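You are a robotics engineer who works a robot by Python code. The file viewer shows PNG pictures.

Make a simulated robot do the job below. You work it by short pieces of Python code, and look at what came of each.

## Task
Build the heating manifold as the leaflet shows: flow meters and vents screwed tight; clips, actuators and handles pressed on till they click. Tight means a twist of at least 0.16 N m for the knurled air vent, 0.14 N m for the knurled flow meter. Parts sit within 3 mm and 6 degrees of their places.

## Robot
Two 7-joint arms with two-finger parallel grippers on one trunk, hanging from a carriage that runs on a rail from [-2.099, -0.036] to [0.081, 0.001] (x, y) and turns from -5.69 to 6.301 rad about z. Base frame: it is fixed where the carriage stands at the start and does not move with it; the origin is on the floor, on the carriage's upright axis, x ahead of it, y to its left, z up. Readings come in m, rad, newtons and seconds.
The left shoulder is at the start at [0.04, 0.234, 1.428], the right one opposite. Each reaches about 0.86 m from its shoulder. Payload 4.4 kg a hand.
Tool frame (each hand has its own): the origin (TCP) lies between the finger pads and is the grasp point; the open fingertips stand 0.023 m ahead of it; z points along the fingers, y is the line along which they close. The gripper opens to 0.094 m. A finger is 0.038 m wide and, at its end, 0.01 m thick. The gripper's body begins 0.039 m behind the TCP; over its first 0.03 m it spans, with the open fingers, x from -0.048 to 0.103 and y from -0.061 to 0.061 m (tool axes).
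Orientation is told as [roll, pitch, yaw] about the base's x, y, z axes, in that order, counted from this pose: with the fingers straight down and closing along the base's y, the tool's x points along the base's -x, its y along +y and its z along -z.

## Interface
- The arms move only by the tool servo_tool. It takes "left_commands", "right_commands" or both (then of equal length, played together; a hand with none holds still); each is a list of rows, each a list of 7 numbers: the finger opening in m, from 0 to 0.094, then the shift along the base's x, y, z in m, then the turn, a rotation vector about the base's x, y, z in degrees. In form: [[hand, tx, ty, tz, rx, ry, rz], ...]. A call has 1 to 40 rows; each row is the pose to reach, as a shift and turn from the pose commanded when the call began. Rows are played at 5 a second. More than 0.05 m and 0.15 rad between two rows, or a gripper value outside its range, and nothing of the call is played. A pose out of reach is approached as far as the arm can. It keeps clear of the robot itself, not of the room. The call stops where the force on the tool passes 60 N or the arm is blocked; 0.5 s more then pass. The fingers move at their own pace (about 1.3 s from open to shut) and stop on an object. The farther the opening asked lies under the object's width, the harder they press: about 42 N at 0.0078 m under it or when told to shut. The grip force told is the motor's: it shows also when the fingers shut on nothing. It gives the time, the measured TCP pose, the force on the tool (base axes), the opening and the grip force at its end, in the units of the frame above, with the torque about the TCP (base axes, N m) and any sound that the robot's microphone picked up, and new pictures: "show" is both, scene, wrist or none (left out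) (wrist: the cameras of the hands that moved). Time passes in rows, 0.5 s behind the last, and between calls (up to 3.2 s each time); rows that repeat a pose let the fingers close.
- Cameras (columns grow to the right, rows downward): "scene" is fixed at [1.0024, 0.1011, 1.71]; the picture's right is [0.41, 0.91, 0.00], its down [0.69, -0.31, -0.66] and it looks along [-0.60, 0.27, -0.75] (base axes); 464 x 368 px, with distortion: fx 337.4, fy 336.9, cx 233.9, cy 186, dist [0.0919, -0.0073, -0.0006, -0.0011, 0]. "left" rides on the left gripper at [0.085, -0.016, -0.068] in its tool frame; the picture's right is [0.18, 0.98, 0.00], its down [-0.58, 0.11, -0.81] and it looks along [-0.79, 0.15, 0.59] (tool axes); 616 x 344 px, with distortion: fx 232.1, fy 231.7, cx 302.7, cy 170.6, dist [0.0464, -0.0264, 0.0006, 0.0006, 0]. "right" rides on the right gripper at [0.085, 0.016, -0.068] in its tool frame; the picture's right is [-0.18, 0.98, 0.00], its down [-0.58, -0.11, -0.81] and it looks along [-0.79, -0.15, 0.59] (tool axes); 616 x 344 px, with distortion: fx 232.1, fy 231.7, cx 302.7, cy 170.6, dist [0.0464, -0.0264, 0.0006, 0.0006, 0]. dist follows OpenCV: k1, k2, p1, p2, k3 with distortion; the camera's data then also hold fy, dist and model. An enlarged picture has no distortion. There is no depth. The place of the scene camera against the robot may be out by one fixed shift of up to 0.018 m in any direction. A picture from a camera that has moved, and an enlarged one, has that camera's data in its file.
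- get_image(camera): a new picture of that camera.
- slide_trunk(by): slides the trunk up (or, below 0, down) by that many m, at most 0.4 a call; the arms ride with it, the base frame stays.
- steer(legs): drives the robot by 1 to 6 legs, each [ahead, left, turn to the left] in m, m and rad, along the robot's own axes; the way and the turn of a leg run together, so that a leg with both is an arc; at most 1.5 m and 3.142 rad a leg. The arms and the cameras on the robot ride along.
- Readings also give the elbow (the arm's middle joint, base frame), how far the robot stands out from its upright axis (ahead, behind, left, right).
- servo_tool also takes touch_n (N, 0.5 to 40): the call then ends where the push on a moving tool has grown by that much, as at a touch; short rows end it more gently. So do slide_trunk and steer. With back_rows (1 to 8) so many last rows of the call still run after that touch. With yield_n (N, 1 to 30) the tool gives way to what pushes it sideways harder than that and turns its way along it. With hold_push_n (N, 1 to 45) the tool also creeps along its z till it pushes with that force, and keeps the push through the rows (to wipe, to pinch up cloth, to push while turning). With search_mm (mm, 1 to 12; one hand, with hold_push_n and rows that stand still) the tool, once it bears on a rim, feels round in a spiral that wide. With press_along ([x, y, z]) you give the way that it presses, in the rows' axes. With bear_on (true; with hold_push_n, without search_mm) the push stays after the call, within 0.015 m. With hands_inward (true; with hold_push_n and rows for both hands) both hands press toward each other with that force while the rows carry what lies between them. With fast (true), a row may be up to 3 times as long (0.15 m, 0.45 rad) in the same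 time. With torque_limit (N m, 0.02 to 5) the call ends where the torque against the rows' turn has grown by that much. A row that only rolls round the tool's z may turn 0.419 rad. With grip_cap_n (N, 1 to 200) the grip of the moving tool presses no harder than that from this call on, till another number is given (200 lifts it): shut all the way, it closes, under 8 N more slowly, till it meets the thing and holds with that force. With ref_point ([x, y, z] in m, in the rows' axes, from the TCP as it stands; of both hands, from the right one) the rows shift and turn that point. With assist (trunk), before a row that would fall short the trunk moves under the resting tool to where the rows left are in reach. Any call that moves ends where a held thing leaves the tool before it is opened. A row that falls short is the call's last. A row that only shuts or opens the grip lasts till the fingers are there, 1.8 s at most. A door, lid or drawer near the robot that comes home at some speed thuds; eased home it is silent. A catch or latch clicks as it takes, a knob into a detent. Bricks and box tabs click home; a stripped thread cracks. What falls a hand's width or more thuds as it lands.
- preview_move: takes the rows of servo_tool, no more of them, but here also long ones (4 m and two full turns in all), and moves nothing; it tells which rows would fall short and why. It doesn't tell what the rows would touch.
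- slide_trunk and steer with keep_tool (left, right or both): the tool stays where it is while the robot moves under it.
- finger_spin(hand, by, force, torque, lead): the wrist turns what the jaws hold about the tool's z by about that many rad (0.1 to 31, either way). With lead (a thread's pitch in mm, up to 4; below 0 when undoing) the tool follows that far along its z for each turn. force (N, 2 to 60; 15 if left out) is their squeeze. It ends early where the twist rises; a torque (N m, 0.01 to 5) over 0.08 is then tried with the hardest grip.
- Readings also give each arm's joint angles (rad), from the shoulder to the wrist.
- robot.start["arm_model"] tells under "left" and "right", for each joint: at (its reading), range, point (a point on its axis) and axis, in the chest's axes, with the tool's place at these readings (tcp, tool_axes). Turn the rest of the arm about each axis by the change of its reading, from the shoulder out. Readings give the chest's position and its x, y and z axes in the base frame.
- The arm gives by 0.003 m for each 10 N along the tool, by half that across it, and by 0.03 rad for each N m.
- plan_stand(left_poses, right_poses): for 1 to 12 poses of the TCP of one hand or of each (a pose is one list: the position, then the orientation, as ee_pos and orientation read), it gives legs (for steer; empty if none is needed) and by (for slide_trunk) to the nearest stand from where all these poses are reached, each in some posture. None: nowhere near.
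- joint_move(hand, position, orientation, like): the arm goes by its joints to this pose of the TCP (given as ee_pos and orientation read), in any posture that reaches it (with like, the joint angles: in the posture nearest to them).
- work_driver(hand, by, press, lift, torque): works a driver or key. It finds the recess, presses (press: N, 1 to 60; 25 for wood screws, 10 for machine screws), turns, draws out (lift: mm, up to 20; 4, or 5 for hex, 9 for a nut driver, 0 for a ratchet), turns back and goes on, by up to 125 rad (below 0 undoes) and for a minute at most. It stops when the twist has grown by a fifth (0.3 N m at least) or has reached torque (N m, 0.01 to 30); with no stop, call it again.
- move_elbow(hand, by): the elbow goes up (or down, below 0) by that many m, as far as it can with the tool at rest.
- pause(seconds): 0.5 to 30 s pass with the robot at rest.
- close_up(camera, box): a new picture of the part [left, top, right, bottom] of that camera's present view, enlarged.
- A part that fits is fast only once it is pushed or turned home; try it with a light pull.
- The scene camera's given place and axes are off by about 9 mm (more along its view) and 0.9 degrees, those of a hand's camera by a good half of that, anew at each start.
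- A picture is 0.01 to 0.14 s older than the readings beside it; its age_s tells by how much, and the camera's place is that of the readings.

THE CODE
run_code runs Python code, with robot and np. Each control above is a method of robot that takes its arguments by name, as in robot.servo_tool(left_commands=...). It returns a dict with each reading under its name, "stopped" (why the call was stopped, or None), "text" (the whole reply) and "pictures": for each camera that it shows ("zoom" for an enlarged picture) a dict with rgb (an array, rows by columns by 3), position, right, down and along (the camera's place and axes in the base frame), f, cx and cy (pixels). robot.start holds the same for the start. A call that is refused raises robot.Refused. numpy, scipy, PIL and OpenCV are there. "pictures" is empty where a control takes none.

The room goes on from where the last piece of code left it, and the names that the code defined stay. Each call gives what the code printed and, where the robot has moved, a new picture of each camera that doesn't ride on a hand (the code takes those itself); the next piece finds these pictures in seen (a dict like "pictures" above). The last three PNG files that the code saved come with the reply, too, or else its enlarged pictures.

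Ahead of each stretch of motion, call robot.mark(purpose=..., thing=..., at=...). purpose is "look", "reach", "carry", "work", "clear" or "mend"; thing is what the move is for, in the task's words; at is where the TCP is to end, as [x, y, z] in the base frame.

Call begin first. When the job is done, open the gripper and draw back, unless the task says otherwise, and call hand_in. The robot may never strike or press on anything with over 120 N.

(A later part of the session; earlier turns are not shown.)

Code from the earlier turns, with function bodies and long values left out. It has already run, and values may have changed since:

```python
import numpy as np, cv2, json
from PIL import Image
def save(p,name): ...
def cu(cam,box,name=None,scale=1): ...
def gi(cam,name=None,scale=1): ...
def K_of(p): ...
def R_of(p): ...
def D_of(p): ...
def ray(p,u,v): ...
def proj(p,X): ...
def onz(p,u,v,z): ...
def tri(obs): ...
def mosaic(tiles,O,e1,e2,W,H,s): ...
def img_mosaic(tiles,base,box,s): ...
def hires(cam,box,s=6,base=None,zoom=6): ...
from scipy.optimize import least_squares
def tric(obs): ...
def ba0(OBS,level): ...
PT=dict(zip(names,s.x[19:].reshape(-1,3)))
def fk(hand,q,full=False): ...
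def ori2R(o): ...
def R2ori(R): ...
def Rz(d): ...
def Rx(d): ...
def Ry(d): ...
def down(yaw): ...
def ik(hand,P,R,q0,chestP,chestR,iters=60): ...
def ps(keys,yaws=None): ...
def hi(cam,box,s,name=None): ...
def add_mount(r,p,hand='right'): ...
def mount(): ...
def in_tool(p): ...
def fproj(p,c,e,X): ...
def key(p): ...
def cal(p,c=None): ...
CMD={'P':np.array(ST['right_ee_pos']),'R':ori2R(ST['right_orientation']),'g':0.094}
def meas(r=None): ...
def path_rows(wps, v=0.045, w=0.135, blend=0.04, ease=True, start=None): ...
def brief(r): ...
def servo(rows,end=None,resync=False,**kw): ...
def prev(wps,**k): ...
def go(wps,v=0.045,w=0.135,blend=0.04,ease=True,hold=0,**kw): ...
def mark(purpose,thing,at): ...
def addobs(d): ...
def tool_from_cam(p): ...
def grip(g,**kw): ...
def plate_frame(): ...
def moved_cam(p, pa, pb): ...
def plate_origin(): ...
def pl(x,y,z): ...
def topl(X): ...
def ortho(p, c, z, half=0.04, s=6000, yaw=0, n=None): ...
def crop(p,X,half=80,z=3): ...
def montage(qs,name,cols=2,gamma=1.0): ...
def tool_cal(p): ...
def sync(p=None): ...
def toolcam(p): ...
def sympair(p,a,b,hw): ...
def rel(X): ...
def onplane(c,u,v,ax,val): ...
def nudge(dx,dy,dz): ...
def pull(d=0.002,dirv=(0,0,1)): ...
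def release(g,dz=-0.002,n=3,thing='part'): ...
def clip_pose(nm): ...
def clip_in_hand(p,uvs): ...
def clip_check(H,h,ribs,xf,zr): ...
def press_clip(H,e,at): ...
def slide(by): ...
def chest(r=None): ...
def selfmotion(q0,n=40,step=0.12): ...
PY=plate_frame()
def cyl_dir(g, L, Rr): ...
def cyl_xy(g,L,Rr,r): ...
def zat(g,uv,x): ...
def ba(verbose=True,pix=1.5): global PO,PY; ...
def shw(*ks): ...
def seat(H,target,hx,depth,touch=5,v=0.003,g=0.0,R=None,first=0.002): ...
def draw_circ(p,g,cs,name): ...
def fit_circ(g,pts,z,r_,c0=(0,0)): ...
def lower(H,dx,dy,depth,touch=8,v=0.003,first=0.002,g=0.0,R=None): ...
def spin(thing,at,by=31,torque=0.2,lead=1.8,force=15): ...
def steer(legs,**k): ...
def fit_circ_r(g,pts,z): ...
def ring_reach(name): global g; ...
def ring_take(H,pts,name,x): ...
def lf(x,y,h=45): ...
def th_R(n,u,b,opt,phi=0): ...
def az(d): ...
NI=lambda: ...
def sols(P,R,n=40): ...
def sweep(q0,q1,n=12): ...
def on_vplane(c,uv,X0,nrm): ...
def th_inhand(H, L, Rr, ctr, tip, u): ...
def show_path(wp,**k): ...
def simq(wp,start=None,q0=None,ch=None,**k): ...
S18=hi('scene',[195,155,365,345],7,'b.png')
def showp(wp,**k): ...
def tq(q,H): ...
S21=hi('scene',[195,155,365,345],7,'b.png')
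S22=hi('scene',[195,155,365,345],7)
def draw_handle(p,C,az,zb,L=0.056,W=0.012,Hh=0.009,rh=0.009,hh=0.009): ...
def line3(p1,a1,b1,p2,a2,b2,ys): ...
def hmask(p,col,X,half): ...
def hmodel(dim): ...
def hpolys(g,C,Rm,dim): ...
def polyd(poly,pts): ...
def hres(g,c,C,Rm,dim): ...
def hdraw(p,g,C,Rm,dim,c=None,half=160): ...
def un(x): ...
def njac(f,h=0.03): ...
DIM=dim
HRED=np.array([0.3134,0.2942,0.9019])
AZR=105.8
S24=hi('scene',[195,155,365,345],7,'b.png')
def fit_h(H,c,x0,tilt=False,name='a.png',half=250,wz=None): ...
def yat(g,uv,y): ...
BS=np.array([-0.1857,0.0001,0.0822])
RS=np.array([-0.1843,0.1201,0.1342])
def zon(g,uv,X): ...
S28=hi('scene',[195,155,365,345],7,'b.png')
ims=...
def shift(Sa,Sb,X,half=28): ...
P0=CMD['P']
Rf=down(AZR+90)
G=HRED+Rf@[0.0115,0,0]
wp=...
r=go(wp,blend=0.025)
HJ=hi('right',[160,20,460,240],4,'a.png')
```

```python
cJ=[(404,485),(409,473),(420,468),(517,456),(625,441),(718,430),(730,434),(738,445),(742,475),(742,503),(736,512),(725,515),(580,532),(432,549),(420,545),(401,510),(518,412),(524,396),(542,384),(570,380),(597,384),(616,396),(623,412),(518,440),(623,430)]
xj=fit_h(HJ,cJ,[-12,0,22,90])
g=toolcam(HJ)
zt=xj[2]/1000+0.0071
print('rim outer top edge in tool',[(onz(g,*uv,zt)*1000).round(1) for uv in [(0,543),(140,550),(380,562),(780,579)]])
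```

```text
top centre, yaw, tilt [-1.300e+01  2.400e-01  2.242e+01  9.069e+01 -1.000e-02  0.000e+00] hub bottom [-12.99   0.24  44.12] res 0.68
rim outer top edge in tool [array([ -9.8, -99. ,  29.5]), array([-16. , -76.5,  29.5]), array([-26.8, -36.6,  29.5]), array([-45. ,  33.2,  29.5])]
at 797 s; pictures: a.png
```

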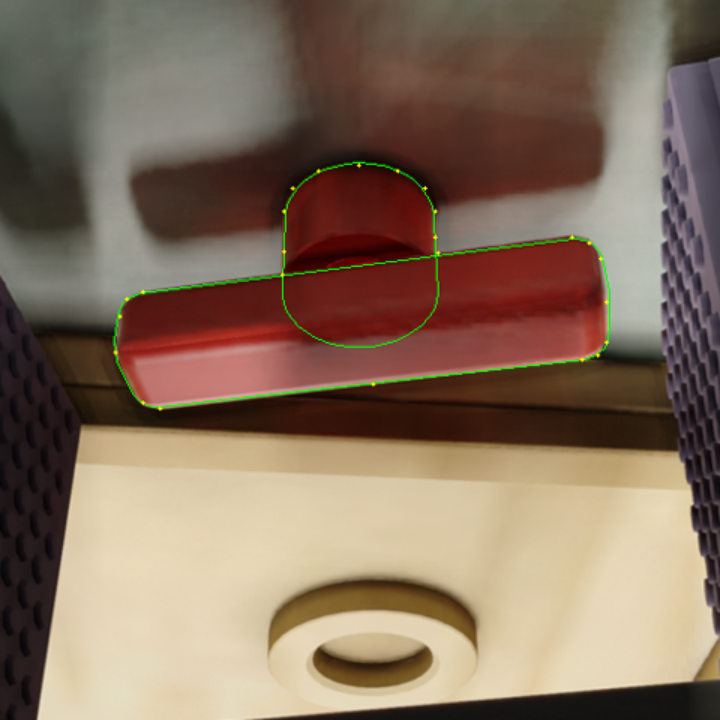

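```python
Pg,Rg=sync(HJ)
Rn=down(195.05); T_=Pg+Rg@[-0.0028,0.0002,0.0142]
r=go([(T_,Rn,0.065)],v=0.006,touch_n=8)
if not r['stopped']:
    r=servo([[0,0,0,0,0,0,0]]*4)
HJ2=hi('right',[160,20,460,240],4,'a.png'); add_mount(r,HJ2)
```

```text
t=798.1 P=[0.3218 0.2959 0.9092] rpy=[ 2.00e-01 -1.00e-01 -1.65e+02] F=[-0.1, 0.6, 1.1] T=[0.0, 0.0, 0.0] open=0.065 gf=0.0 q=[0.284, 0.944, -1.213, 1.981, 0.611, -1.211, -0.667] cz=1.4396 | right joints allow a turn about the tool's z of: [5.061, -3.142]
   off cmd mm [-1.4 -0.8 -0.9] deg [-0.24 -0.   -0.  ]
t=799.4 P=[0.3217 0.2958 0.9091] rpy=[ 2.00e-01 -1.00e-01 -1.65e+02] F=[-0.6, -0.5, 0.4] T=[0.01, 0.0, 0.0] open=0.0527 gf=41.8 q=[0.284, 0.944, -1.213, 1.981, 0.611, -1.211, -0.667] cz=1.4396 | right_mean force: [-0.01, 0.02, 0.17] / right joints allow a turn about the tool's z of: [5.061, -3.142]
   off cmd mm [-1.5 -0.9 -1. ] deg [-0.24 -0.   -0.  ]
at 799 s; pictures: scene, a.png
```

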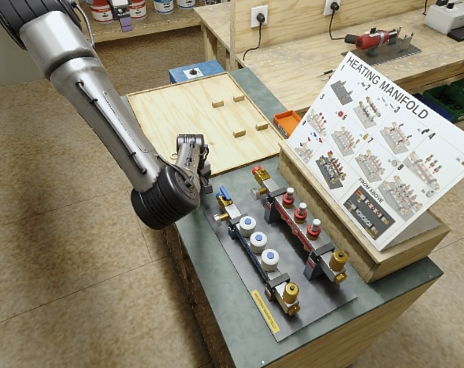

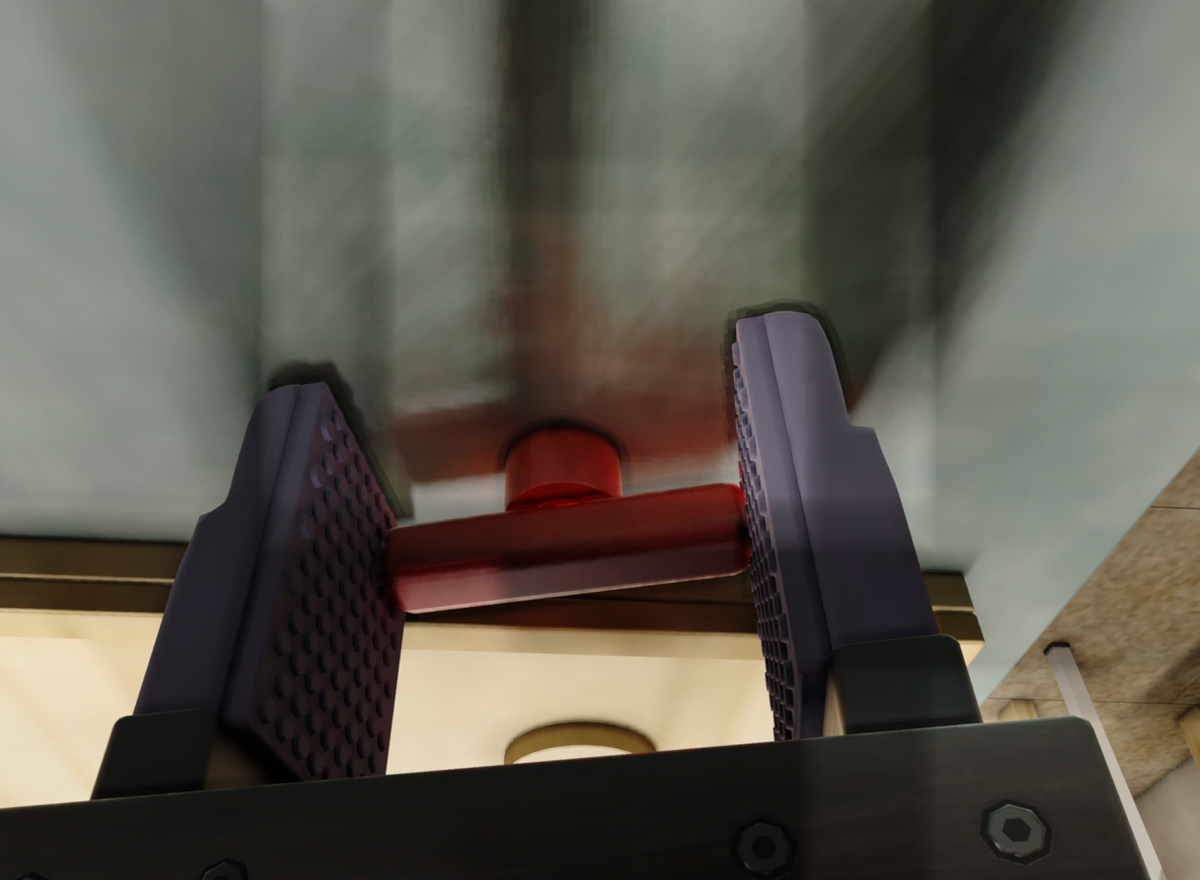

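```python
cJ2=[(388,535),(398,527),(505,513),(622,497),(722,483),(737,487),(748,566),(735,574),(580,592),(415,614),(403,610),(506,470),(511,450),(530,432),(562,425),(595,431),(615,447),(621,468),(506,500),(621,488)]
xj2=fit_h(HJ2,cJ2,[-9,0,7.5,90])
off=np.array([xj2[0],xj2[1],0])/1000
Rp=down(PY+90-(xj2[3]-90)*-1); print(np.degrees(R2ori(Rp)))
Tg=pl(*RS)-Rp@off
hb=(xj2[2]+21.7)/1000
P0=CMD['P']
wp=[(P0+[0,0,0.06],None,0),([0.355,0.36,1.055],down(150),0),(Tg+[-0.015,-0.02,hb+0.04],Rp,0),(Tg+[0,0,hb+0.025],Rp,0),(Tg+[0,0,hb+0.006],Rp,0)]
pr=prev(wp,blend=0.03); showp(wp,blend=0.03); Q,e,_=simq(wp); print(Q[-1].round(2))
```

```text
top centre, yaw, tilt [-8.450e+00 -9.000e-02  6.840e+00  8.911e+01 -0.000e+00  1.000e-02] hub bottom [-8.44 -0.09 28.54] res 0.49
[ 0.          0.         92.55155021]
18 every row is in reach
[0.323 0.297 0.925] [-311.  -45.   38.]
[0.324 0.298 0.956] [-310.  -44.   69.]
[0.328 0.306 0.98 ] [-306.  -36.   92.]
[0.332 0.315 0.994] [-300.  -28.  107.]
[0.338 0.325 1.008] [-295.  -17.  121.]
[0.343 0.336 1.023] [-289.   -7.  135.]
[0.348 0.346 1.037] [-283.    3.  149.]
[0.355 0.358 1.049] [-275.   14.  161.]
[0.363 0.368 1.057] [-267.   24.  170.]
[0.371 0.378 1.063] [-258.   33.  176.]
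[0.38  0.389 1.067] [-249.   43.  180.]
[0.389 0.399 1.072] [-239.   53.  185.]
[0.398 0.41  1.077] [-229.   63.  189.]
[0.407 0.42  1.081] [-220.   73.  194.]
[0.415 0.43  1.084] [-211.   82.  197.]
[0.424 0.44  1.086] [-202.   92.  199.]
[0.439 0.46  1.071] [-185.  111.  184.]
[0.44  0.461 1.056] [-185.  112.  169.]
[ 0.41  1.06 -0.71  1.84  1.05 -1.47  0.62]
at 799 s; pictures: scene, a.png
```

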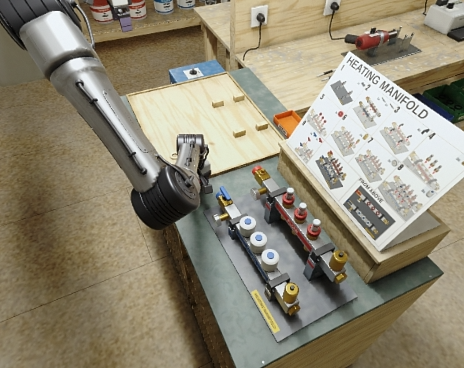

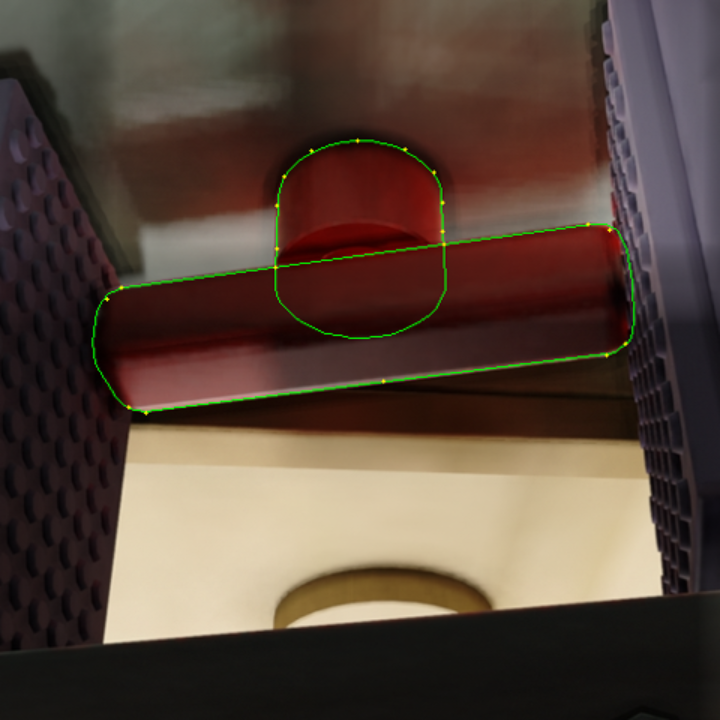

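```python
mark('carry','red handle',Tg+[0,0,hb-0.0095])
r=go(wp,blend=0.03)
HJ3=hi('right',[140,0,480,220],4,'a.png'); add_mount(r,HJ3)
S30=hi('scene',[225,145,305,225],13,'b.png')
X=pl(*RS)
Q1=crop(HJ3,X+[0,0,0.003],half=130,z=4); Image.fromarray(np.clip(Q1['rgb'].astype(float)*1.8,0,255).astype(np.uint8)).save('c.png')
gw=cal(HJ3)
for k in ['P1','P2','R1a','R1b','R1c']: print(k,proj(gw,PT[k]).round(0))
print((topl(tool_cal(HJ3)[0])*1000).round(1),(topl(meas()[0])*1000).round(1),np.degrees(R2ori(tool_cal(HJ3)[1])))
```

```text
t=803.4 P=[0.4379 0.4606 1.054 ] rpy=[ 0.3  0.  92.5] F=[0.4, 0.5, -0.8] T=[0.02, -0.02, 0.01] open=0.0527 gf=41.7 q=[0.412, 1.061, -0.724, 1.838, 1.059, -1.464, 0.618] cz=1.4402 | right joints allow a turn about the tool's z of: [2.967, -3.665]
   off cmd mm [-1.7 -0.  -2. ] deg [-0.02  0.34 -0.02]
P1 [[  604. -2156.]]
P2 [[795. 321.]]
R1a [[303.  74.]]
R1b [[205.  99.]]
R1c [[401. 293.]]
[-186.   113.   167.9] [-186.3  111.7  166.8] [ 0.28670645  0.18674112 92.50203824]
at 803 s; pictures: scene, a.png, b.png, c.png
```

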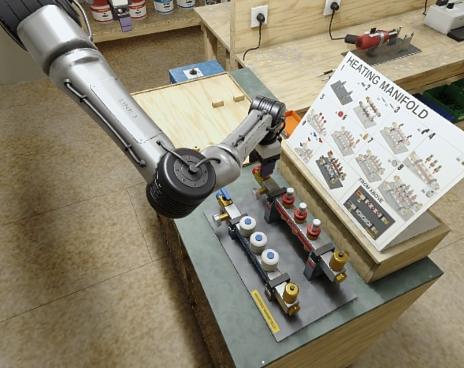

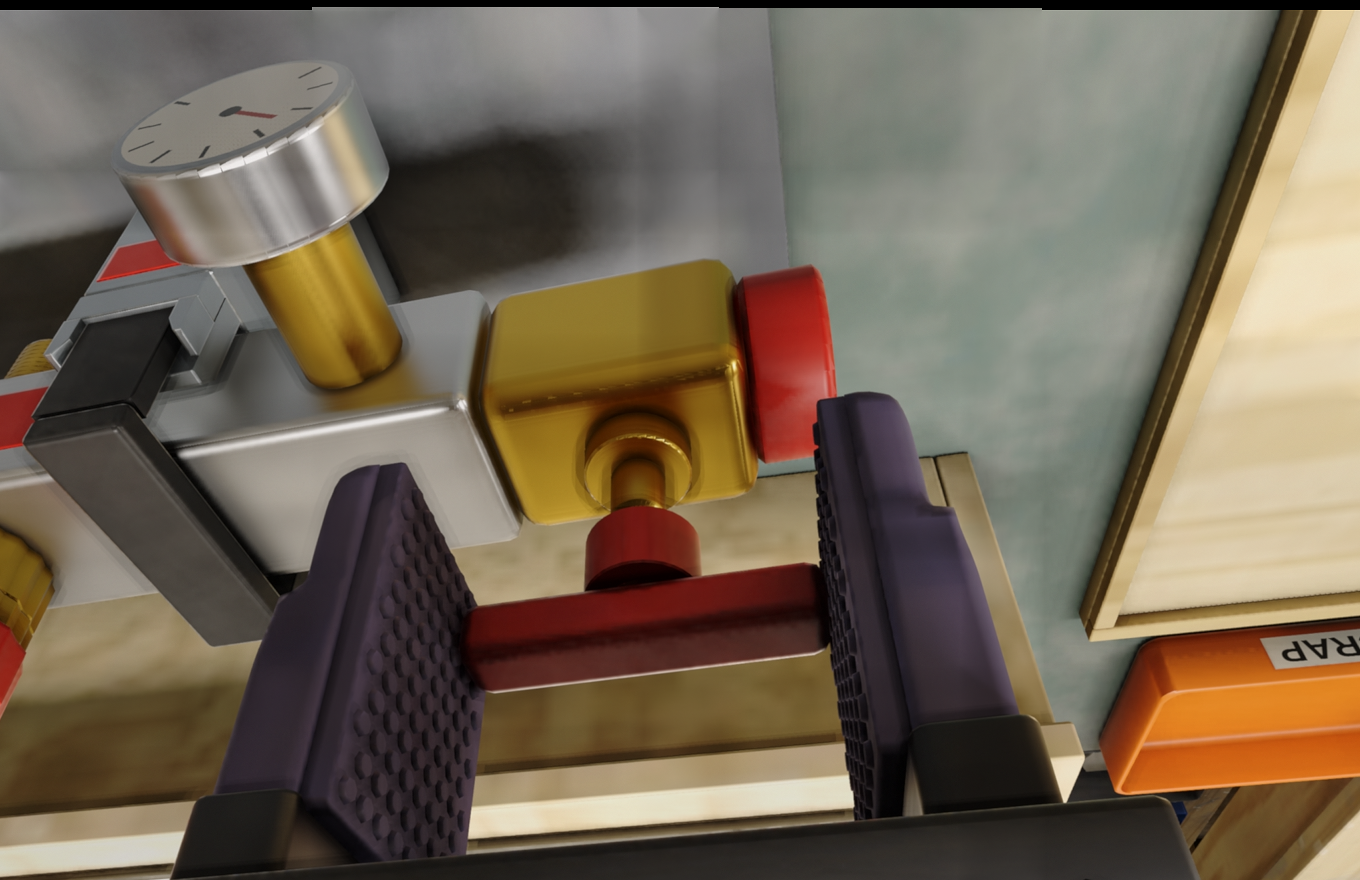

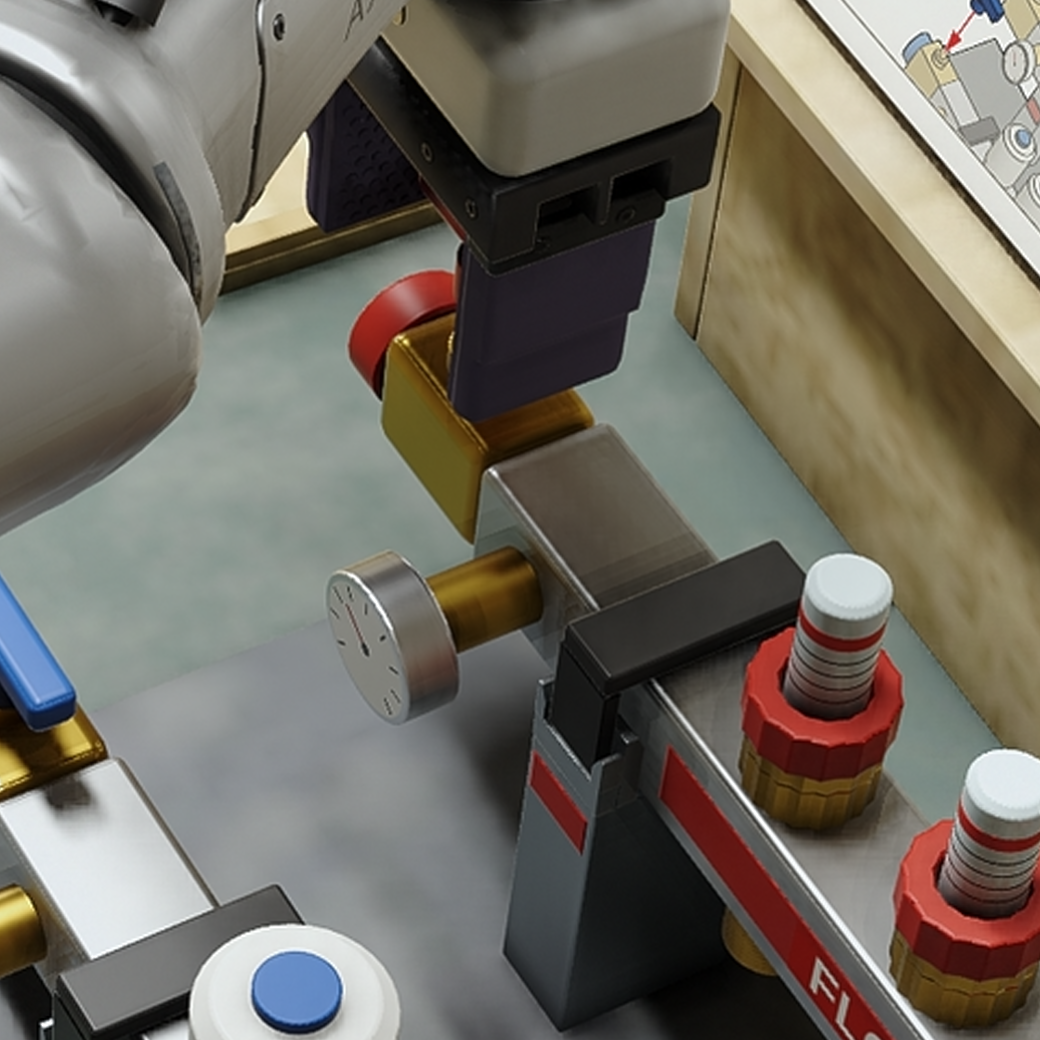

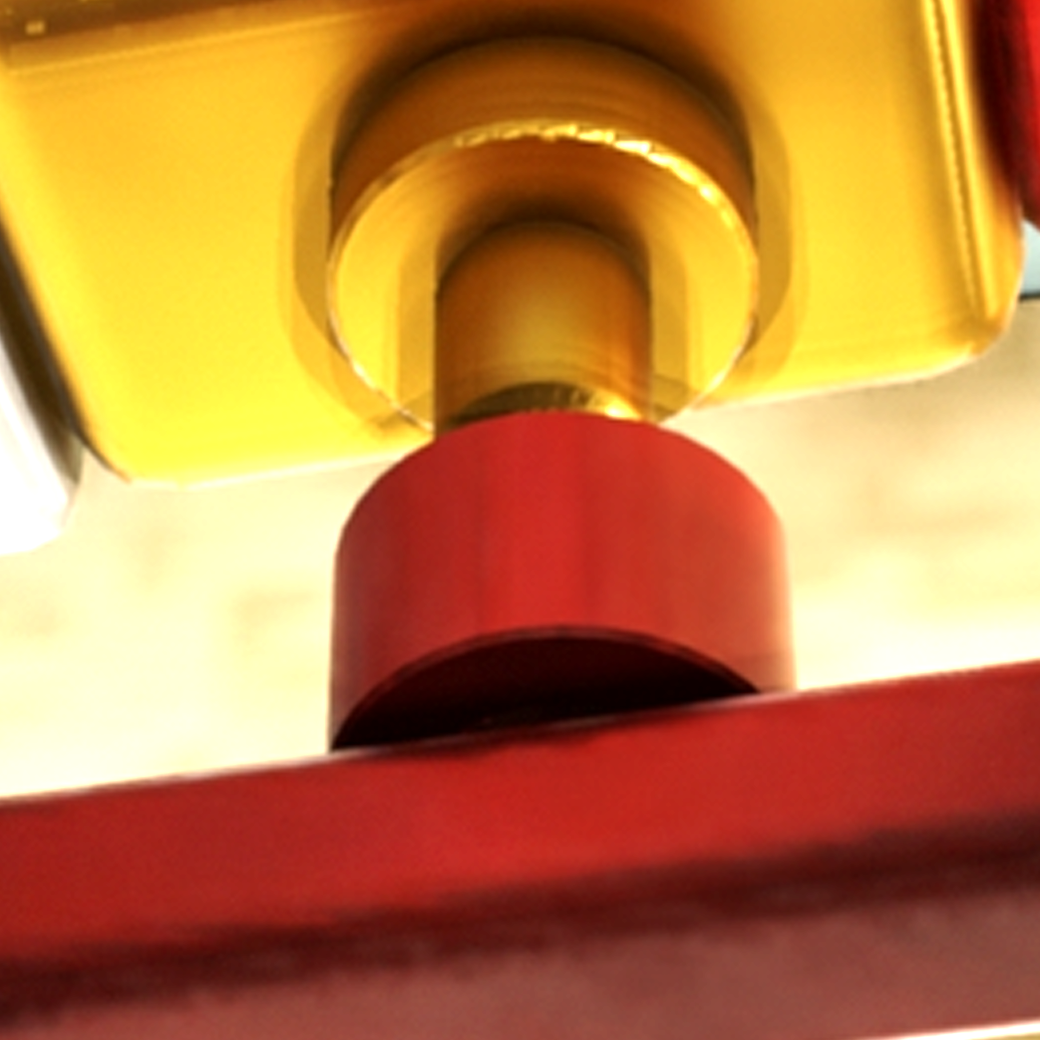

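```python
g1=tq(Q1,HJ3)
rim=[(332,290),(345,225),(385,178),(450,140),(545,128),(640,145),(705,185),(745,240),(756,290),(745,345),(710,392),(352,365),(400,408)]
for z in (0.044,0.045,0.046): print(z,fit_circ_r(g1,rim,z))
print('collar',cyl_xy(g1,[(331,200),(328,270)],[(752,190),(759,270)],0.009)[0]*1000,'stem',cyl_xy(g1,[(437,300),(436,420)],[(649,300),(651,410)],0.0043)[0]*1000)
print('hub',cyl_xy(g1,[(335,570),(330,740)],[(788,550),(793,680)],0.00877)[0]*1000)
hubb=[(345,525),(380,478),(437,437),(500,416),(555,410),(640,420),(705,448),(760,492),(783,530)]
for z in (0.028,0.0285,0.029,0.030): print(z,fit_circ_r(g1,hubb,z))
```

```text
0.044 [-7.79 -0.97  8.76]
0.045 [-8.66 -1.14  8.84]
0.046 [-9.52 -1.31  8.91]
collar [-9.1745449  -1.25522929] stem [-7.00319069 -0.79606465]
hub [-8.57854476 -0.31371448]
0.028 [-8.03 -0.19  8.76]
0.0285 [-8.53 -0.29  8.81]
0.029 [-9.03 -0.38  8.85]
0.03 [-10.03  -0.57   8.94]
at 803 s; pictures: none, as the robot has not moved
```

```python
mark('work','red handle',Tg+[0,0,hb-0.0095])
Pm,Rm_=meas()
# steps from the commanded pose, which the arm is resting against
e=Rz(PY)@[0.0009,0.0003,0]
r=servo([[0,*(e+[0,0,-0.0015]),0,0,0],[0,*(e+[0,0,-0.0028]),0,0,0]],touch_n=6)
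HJ4=hi('right',[240,60,360,180],8,'a.png'); add_mount(r,HJ4)
print((topl(meas()[0])*1000).round(1))
```

```text
t=804.3 P=[0.4387 0.4603 1.0527] rpy=[ 0.3  0.1 92.5] F=[0.6, -0.4, -2.2] T=[0.02, 0.02, 0.01] open=0.0527 gf=41.9 q=[0.408, 1.059, -0.726, 1.833, 1.056, -1.459, 0.616] cz=1.4402 | right joints allow a turn about the tool's z of: [2.967, -3.665]
   off cmd mm [-1.8 -0.7 -0.5] deg [-0.13  0.34 -0.02]
[-185.5  111.4  165.5]
at 804 s; pictures: scene, a.png
```

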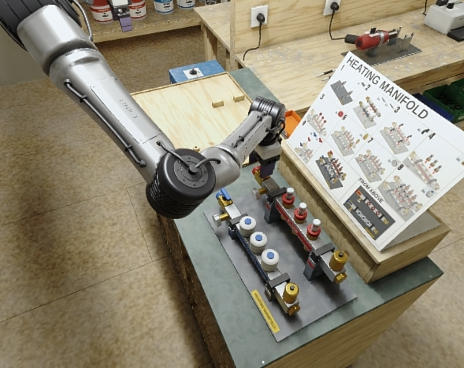

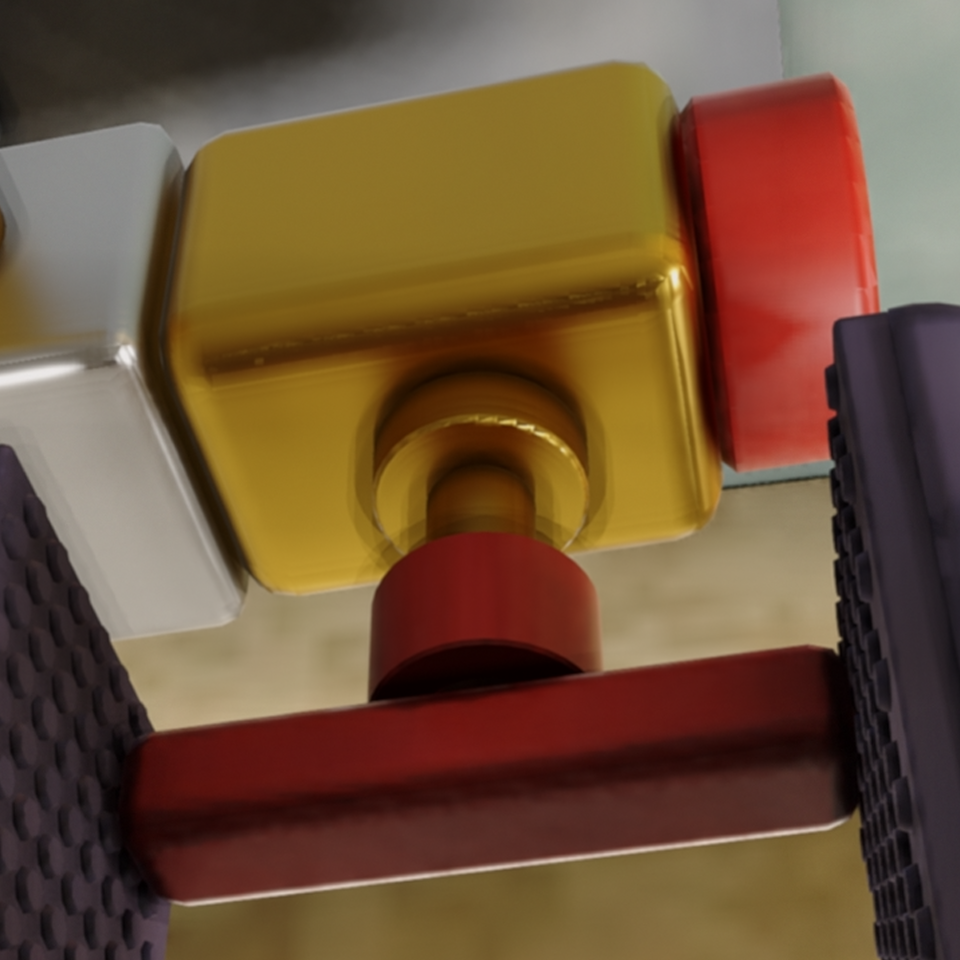

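```python
r=servo([[0,0,0,0,0,0,0]]*10,hold_push_n=24,search_mm=3)
print((topl(meas()[0])*1000).round(1))
HJ5=hi('right',[140,0,480,220],4,'a.png')
```

```text
t=806.7 P=[0.4379 0.4596 1.0385] rpy=[ 0.2 -0.1 92.6] F=[-0.4, 0.0, 1.0] T=[-0.04, -0.02, 0.04] open=0.0527 gf=41.9 q=[0.394, 1.047, -0.735, 1.813, 1.035, -1.435, 0.607] cz=1.4399 | right_mean force: [-0.31, -1.49, 5.35] / right joints allow a turn about the tool's z of: [3.142, -3.665] / the right tool went since the first touch: [0.0002, -0.0009, -0.0008] / heard: snap / stopped in row 10 (right hand): it sank and bears again, or is held from two sides; the commanded pose is now the measured one
   off cmd mm [0. 0. 0.] deg [0. 0. 0.]
[-186.3  110.7  151.3]
at 807 s; pictures: scene, a.png
```

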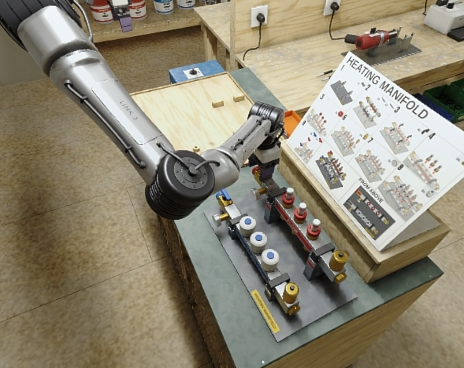

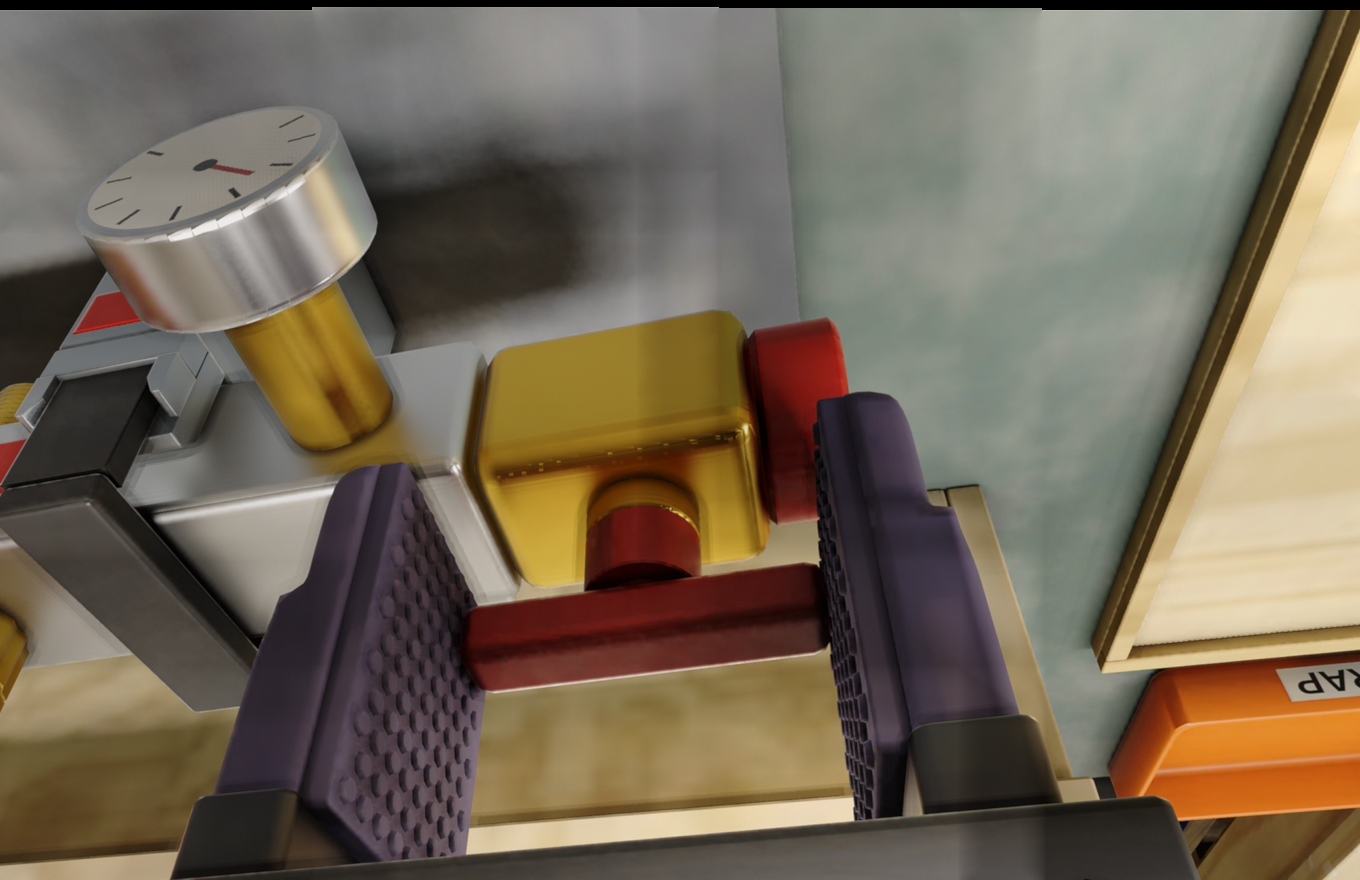

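```python
sync()
r=servo([[0,0,0,0.002,0,0,0]]+[[0,0,0,0.003,0,0,0]]*3)
HJ6=hi('right',[240,60,360,180],8,'a.png')
```

```text
t=807.5 P=[0.4376 0.4591 1.0393] rpy=[ 0.3  0.  92.6] F=[2.9, 0.9, -5.7] T=[-0.03, 0.02, 0.11] open=0.0527 gf=41.7 q=[0.394, 1.047, -0.733, 1.813, 1.038, -1.436, 0.606] cz=1.4401 | right_mean force: [3.02, 0.46, -6.28] / right joints allow a turn about the tool's z of: [2.967, -3.665]
   off cmd mm [-0.3 -0.5 -2.2] deg [-0.12  0.11  0.  ]
at 808 s; pictures: scene, a.png
```

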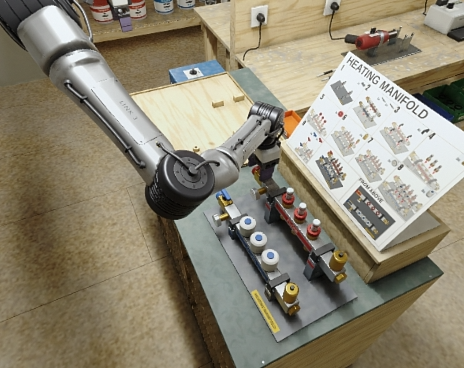

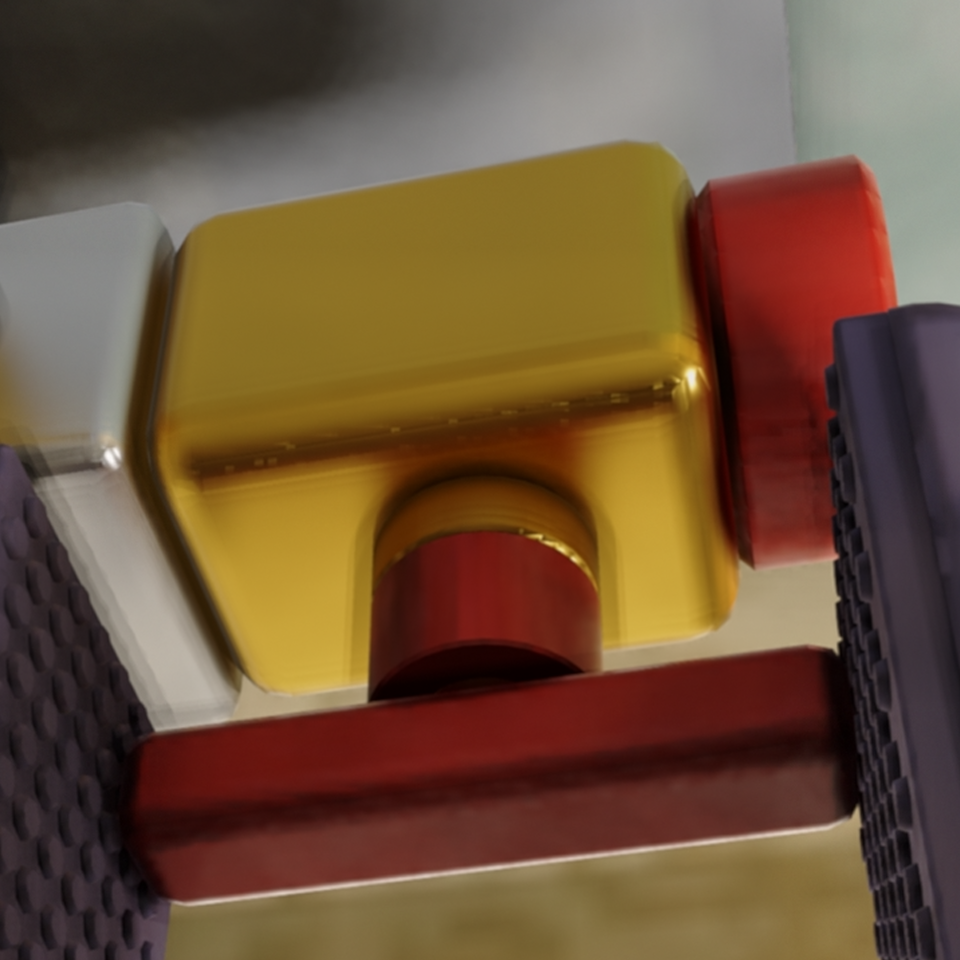

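```python
E=np.array([0.20,0.42,1.12])
mark('clear','red handle',E)
r=servo([[0.074,0,0,-0.003,0,0,0]]*3)
P0=CMD['P']
wp=[(P0+[0,0,0.06],None,0.074),(E,down(110),0.074)]
pr=prev(wp,blend=0.025)
assert 'every row' in pr['text']
r=go(wp,blend=0.025)
S31=hi('scene',[195,150,365,345],7,'a.png')
S32=hi('scene',[205,155,290,240],13,'b.png')
```

```text
t=808.2 P=[0.4382 0.4601 1.0386] rpy=[ 0.3 -0.1 92.6] F=[-0.5, -0.6, 0.3] T=[0.0, 0.04, -0.03] open=0.0737 gf=0.1 q=[0.398, 1.044, -0.735, 1.808, 1.037, -1.436, 0.604] cz=1.4402 | right_mean force: [0.09, -0.11, -0.34] / right joints allow a turn about the tool's z of: [3.142, -3.665]
   off cmd mm [0.3 0.5 0.1] deg [-0.01  0.11  0.  ]
9 every row is in reach
t=810.5 P=[0.2001 0.4196 1.1198] rpy=[ -0.3   0.  110. ] F=[-0.3, 0.3, -0.3] T=[-0.03, -0.02, -0.02] open=0.0737 gf=0.0 q=[0.766, 0.675, -1.086, 2.096, 1.0, -1.792, 0.941] cz=1.4398 | right joints allow a turn about the tool's z of: [2.269, -4.189]
   off cmd mm [ 0.1 -0.4 -0.2] deg [ 0.12 -0.32 -0.05]
at 810 s; pictures: scene, a.png, b.png
```

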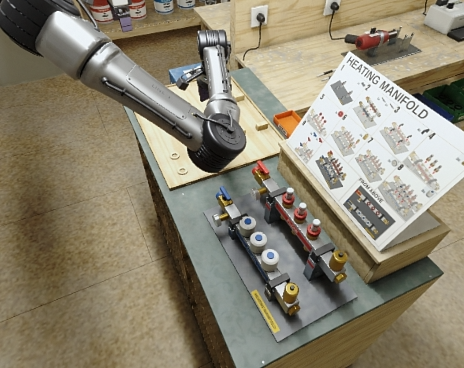

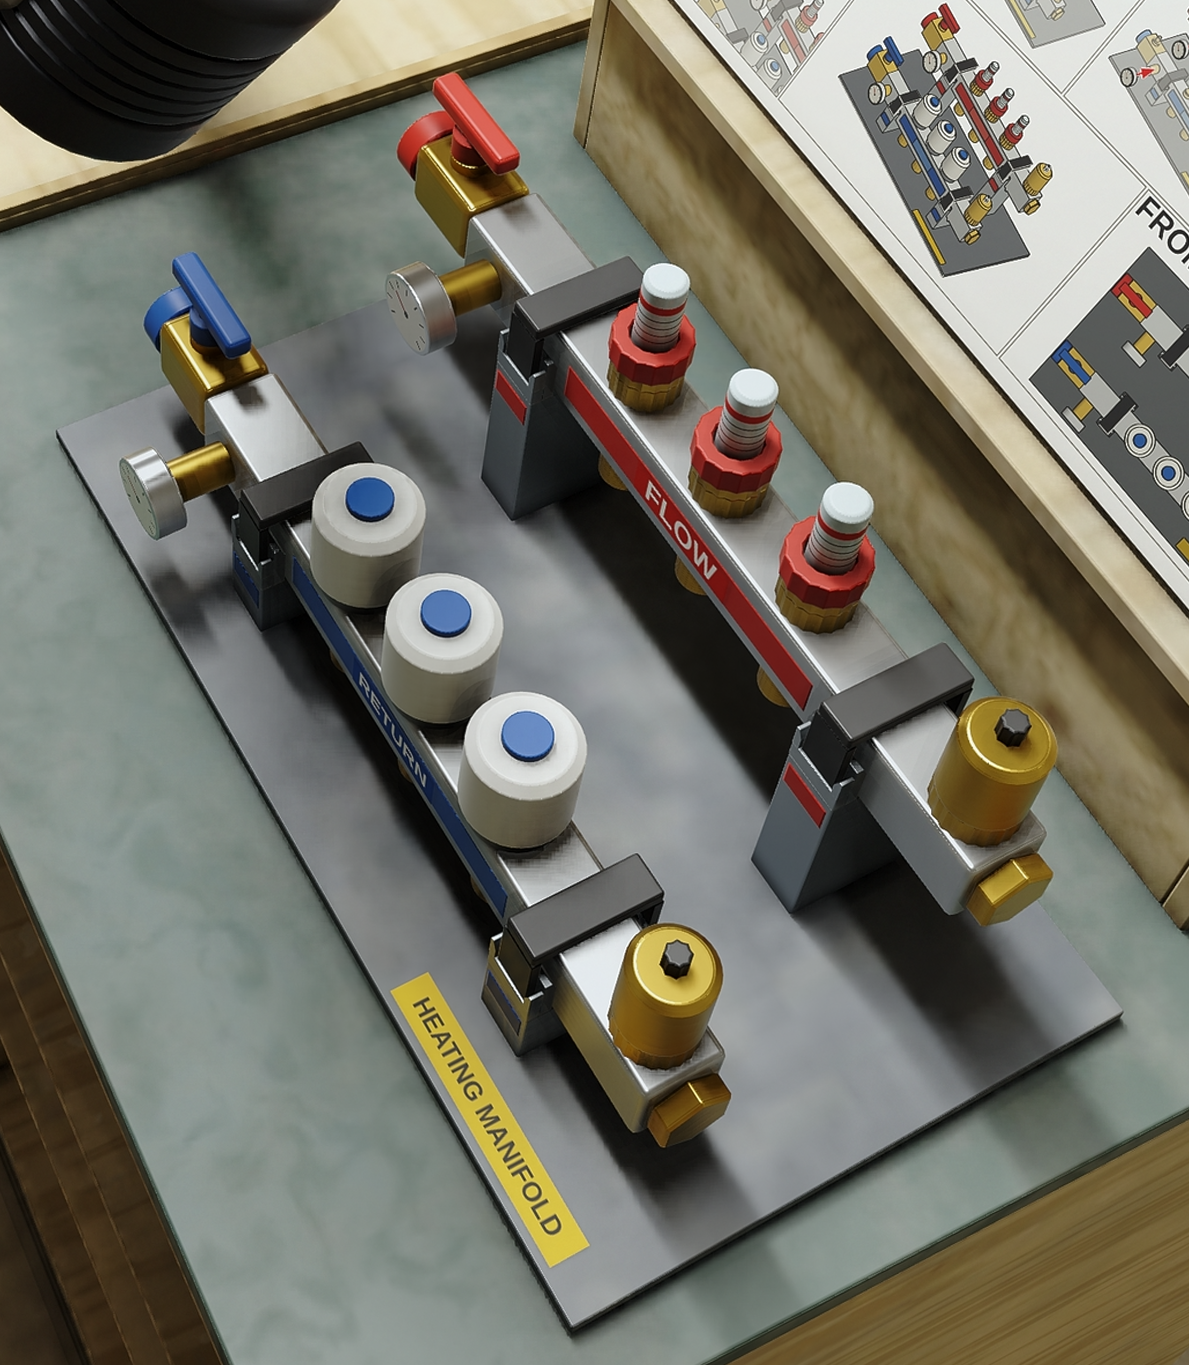

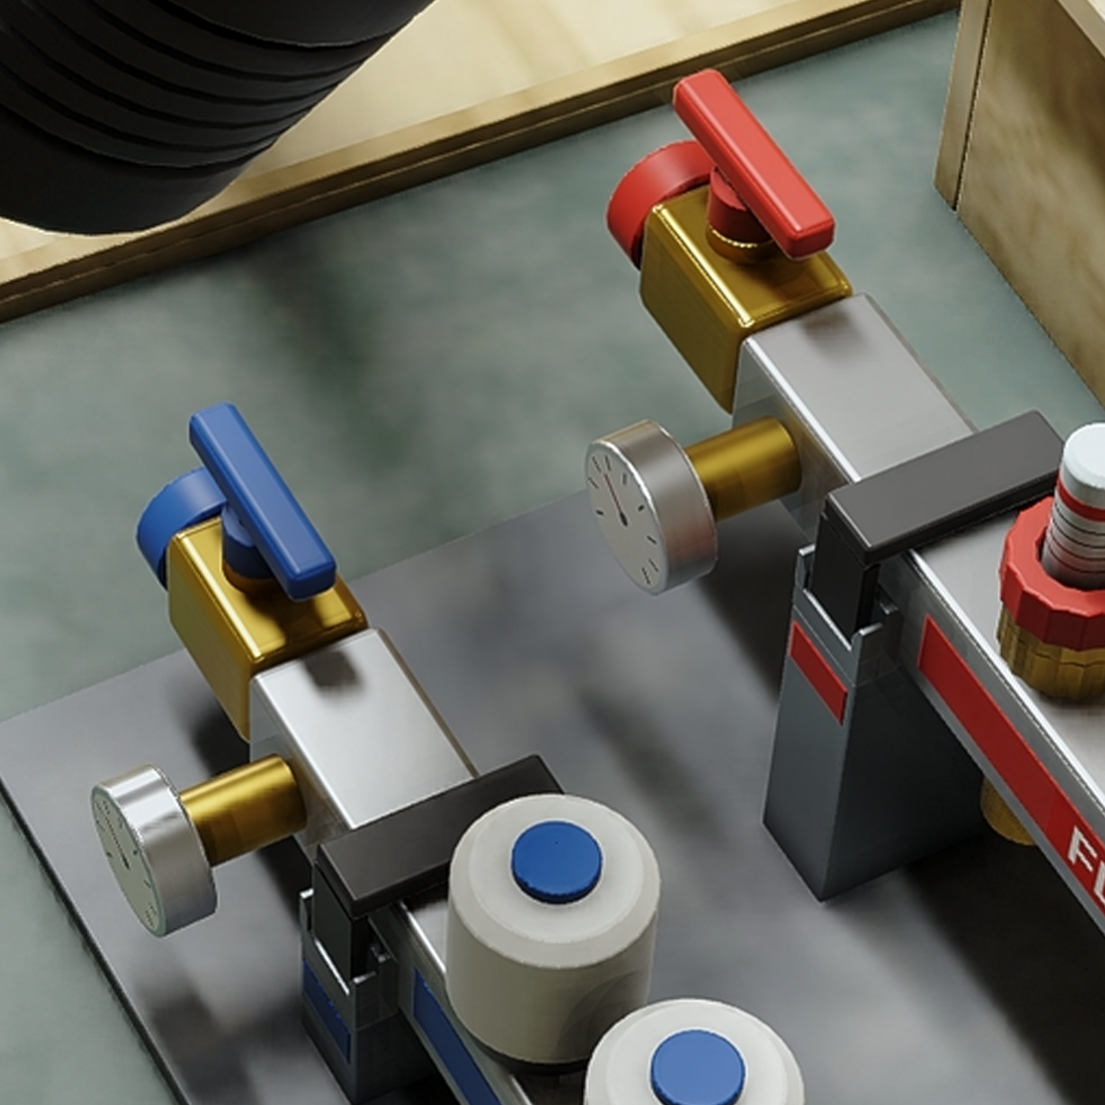

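```python
gs=cal(S32)
cb=np.array([(191,418),(198,408),(222,402),(234,405),(285,483),(334,560),(336,580),(328,591),(300,601),(289,595),(245,532),(191,447),(222,515),(224,555),(235,572),(255,579)],float)
cr=np.array([(675,88),(683,77),(708,68),(720,72),(775,140),(832,215),(833,238),(825,247),(798,259),(787,253),(730,185),(673,108),(710,180),(707,220),(718,236),(742,243)],float)
ims=[]
for c,S_,nm in ((cb,BS+[-0.0004,-0.0002,0],'blue'),(cr,RS+[-0.0005,0,0],'red')):
    def f(x): return hres(gs,c,pl(S_[0],S_[1]+x[1]/1000,x[0]/1000),Rz(PY+x[2]),DIM)-0.4
    s=least_squares(f,[S_[2]*1000+10,0,0],jac=njac(f),loss='soft_l1'); print(nm,'top z, dy, yaw',s.x.round(1),'hub bottom over collar',round(s.x[0]-21.7-(S_[2]*1000-11.8),1))
    ims.append(hdraw(S32,gs,pl(S_[0],S_[1]+s.x[1]/1000,s.x[0]/1000),Rz(PY+s.x[2]),DIM,c,half=130))
Image.fromarray(np.hstack(ims)).save('a.png')
S33=hi('scene',[195,155,365,345],7)
g=cal(S31)
print('actuator dots',[(topl(zon(g,uv,pl(x,-0.0003,0)))*1000).round(1) for uv,x in (((370,497),-0.0562),((445,611),-0.0012),((528,734),0.0538))])
items={'blue vent':PT['V1'],'red vent':pl(0.145,0.12,0.172),'F1':PT['F1'],'F2':PT['F2'],'F3':PT['F3'],'clip b1':pl(-0.1,-0.024,0.07),'clip b2':pl(0.1,-0.024,0.07),'clip r1':pl(-0.1,0.096,0.12),'clip r2':pl(0.1,0.096,0.12),'th b':pl(-0.138,-0.052,0.05),'th r':pl(-0.138,0.068,0.1),'P1':PT['P1'],'P3':PT['P3']}
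for k,X_ in items.items(): print(k,shift(S18,S33,X_,half=22))
Image.fromarray(np.vstack([np.hstack([crop(S,X_,half=75,z=2.4)['rgb'] for X_ in (pl(-0.1,-0.02,0.06),pl(0.1,-0.02,0.06),pl(-0.1,0.1,0.11),pl(0.1,0.1,0.11))]) for S in (S18,S33)])).save('b.png')
pw=robot.get_image(camera='scene')['pictures']['scene']
Image.fromarray(np.hstack([cv2.resize(robot.start['pictures']['scene']['rgb'],None,fx=2,fy=2,interpolation=cv2.INTER_CUBIC),cv2.resize(pw['rgb'],None,fx=2,fy=2,interpolation=cv2.INTER_CUBIC)])).save('c.png')
```

```text
blue top z, dy, yaw [93.5 -0.  -0.2] hub bottom over collar 1.4
red top z, dy, yaw [ 1.449e+02 -1.000e-01 -5.000e-01] hub bottom over collar 0.8
actuator dots [array([-56. ,   0. , 117.1]), array([ -1.2,  -0.3, 117. ]), array([ 54.1,  -0. , 117.1])]
blue vent (array([-1.5, -0.9]), 1.0)
red vent (array([-0.2, -0.2]), 0.99)
F1 (array([-0.2, -0.3]), 1.0)
F2 (array([-0.2, -0.3]), 1.0)
F3 (array([-0.2, -0.2]), 0.99)
clip b1 (array([0., 0.]), 0.91)
clip b2 (array([0., 0.]), 0.99)
clip r1 (array([0., 0.]), 1.0)
clip r2 (array([0., 0.]), 1.0)
th b (array([-4.6, -0.9]), 0.88)
th r (array([-0.2, -0.4]), 0.98)
P1 (array([0., 0.]), 0.97)
P3 (array([0., 0.]), 0.99)
at 810 s; pictures: a.png, b.png, c.png
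```

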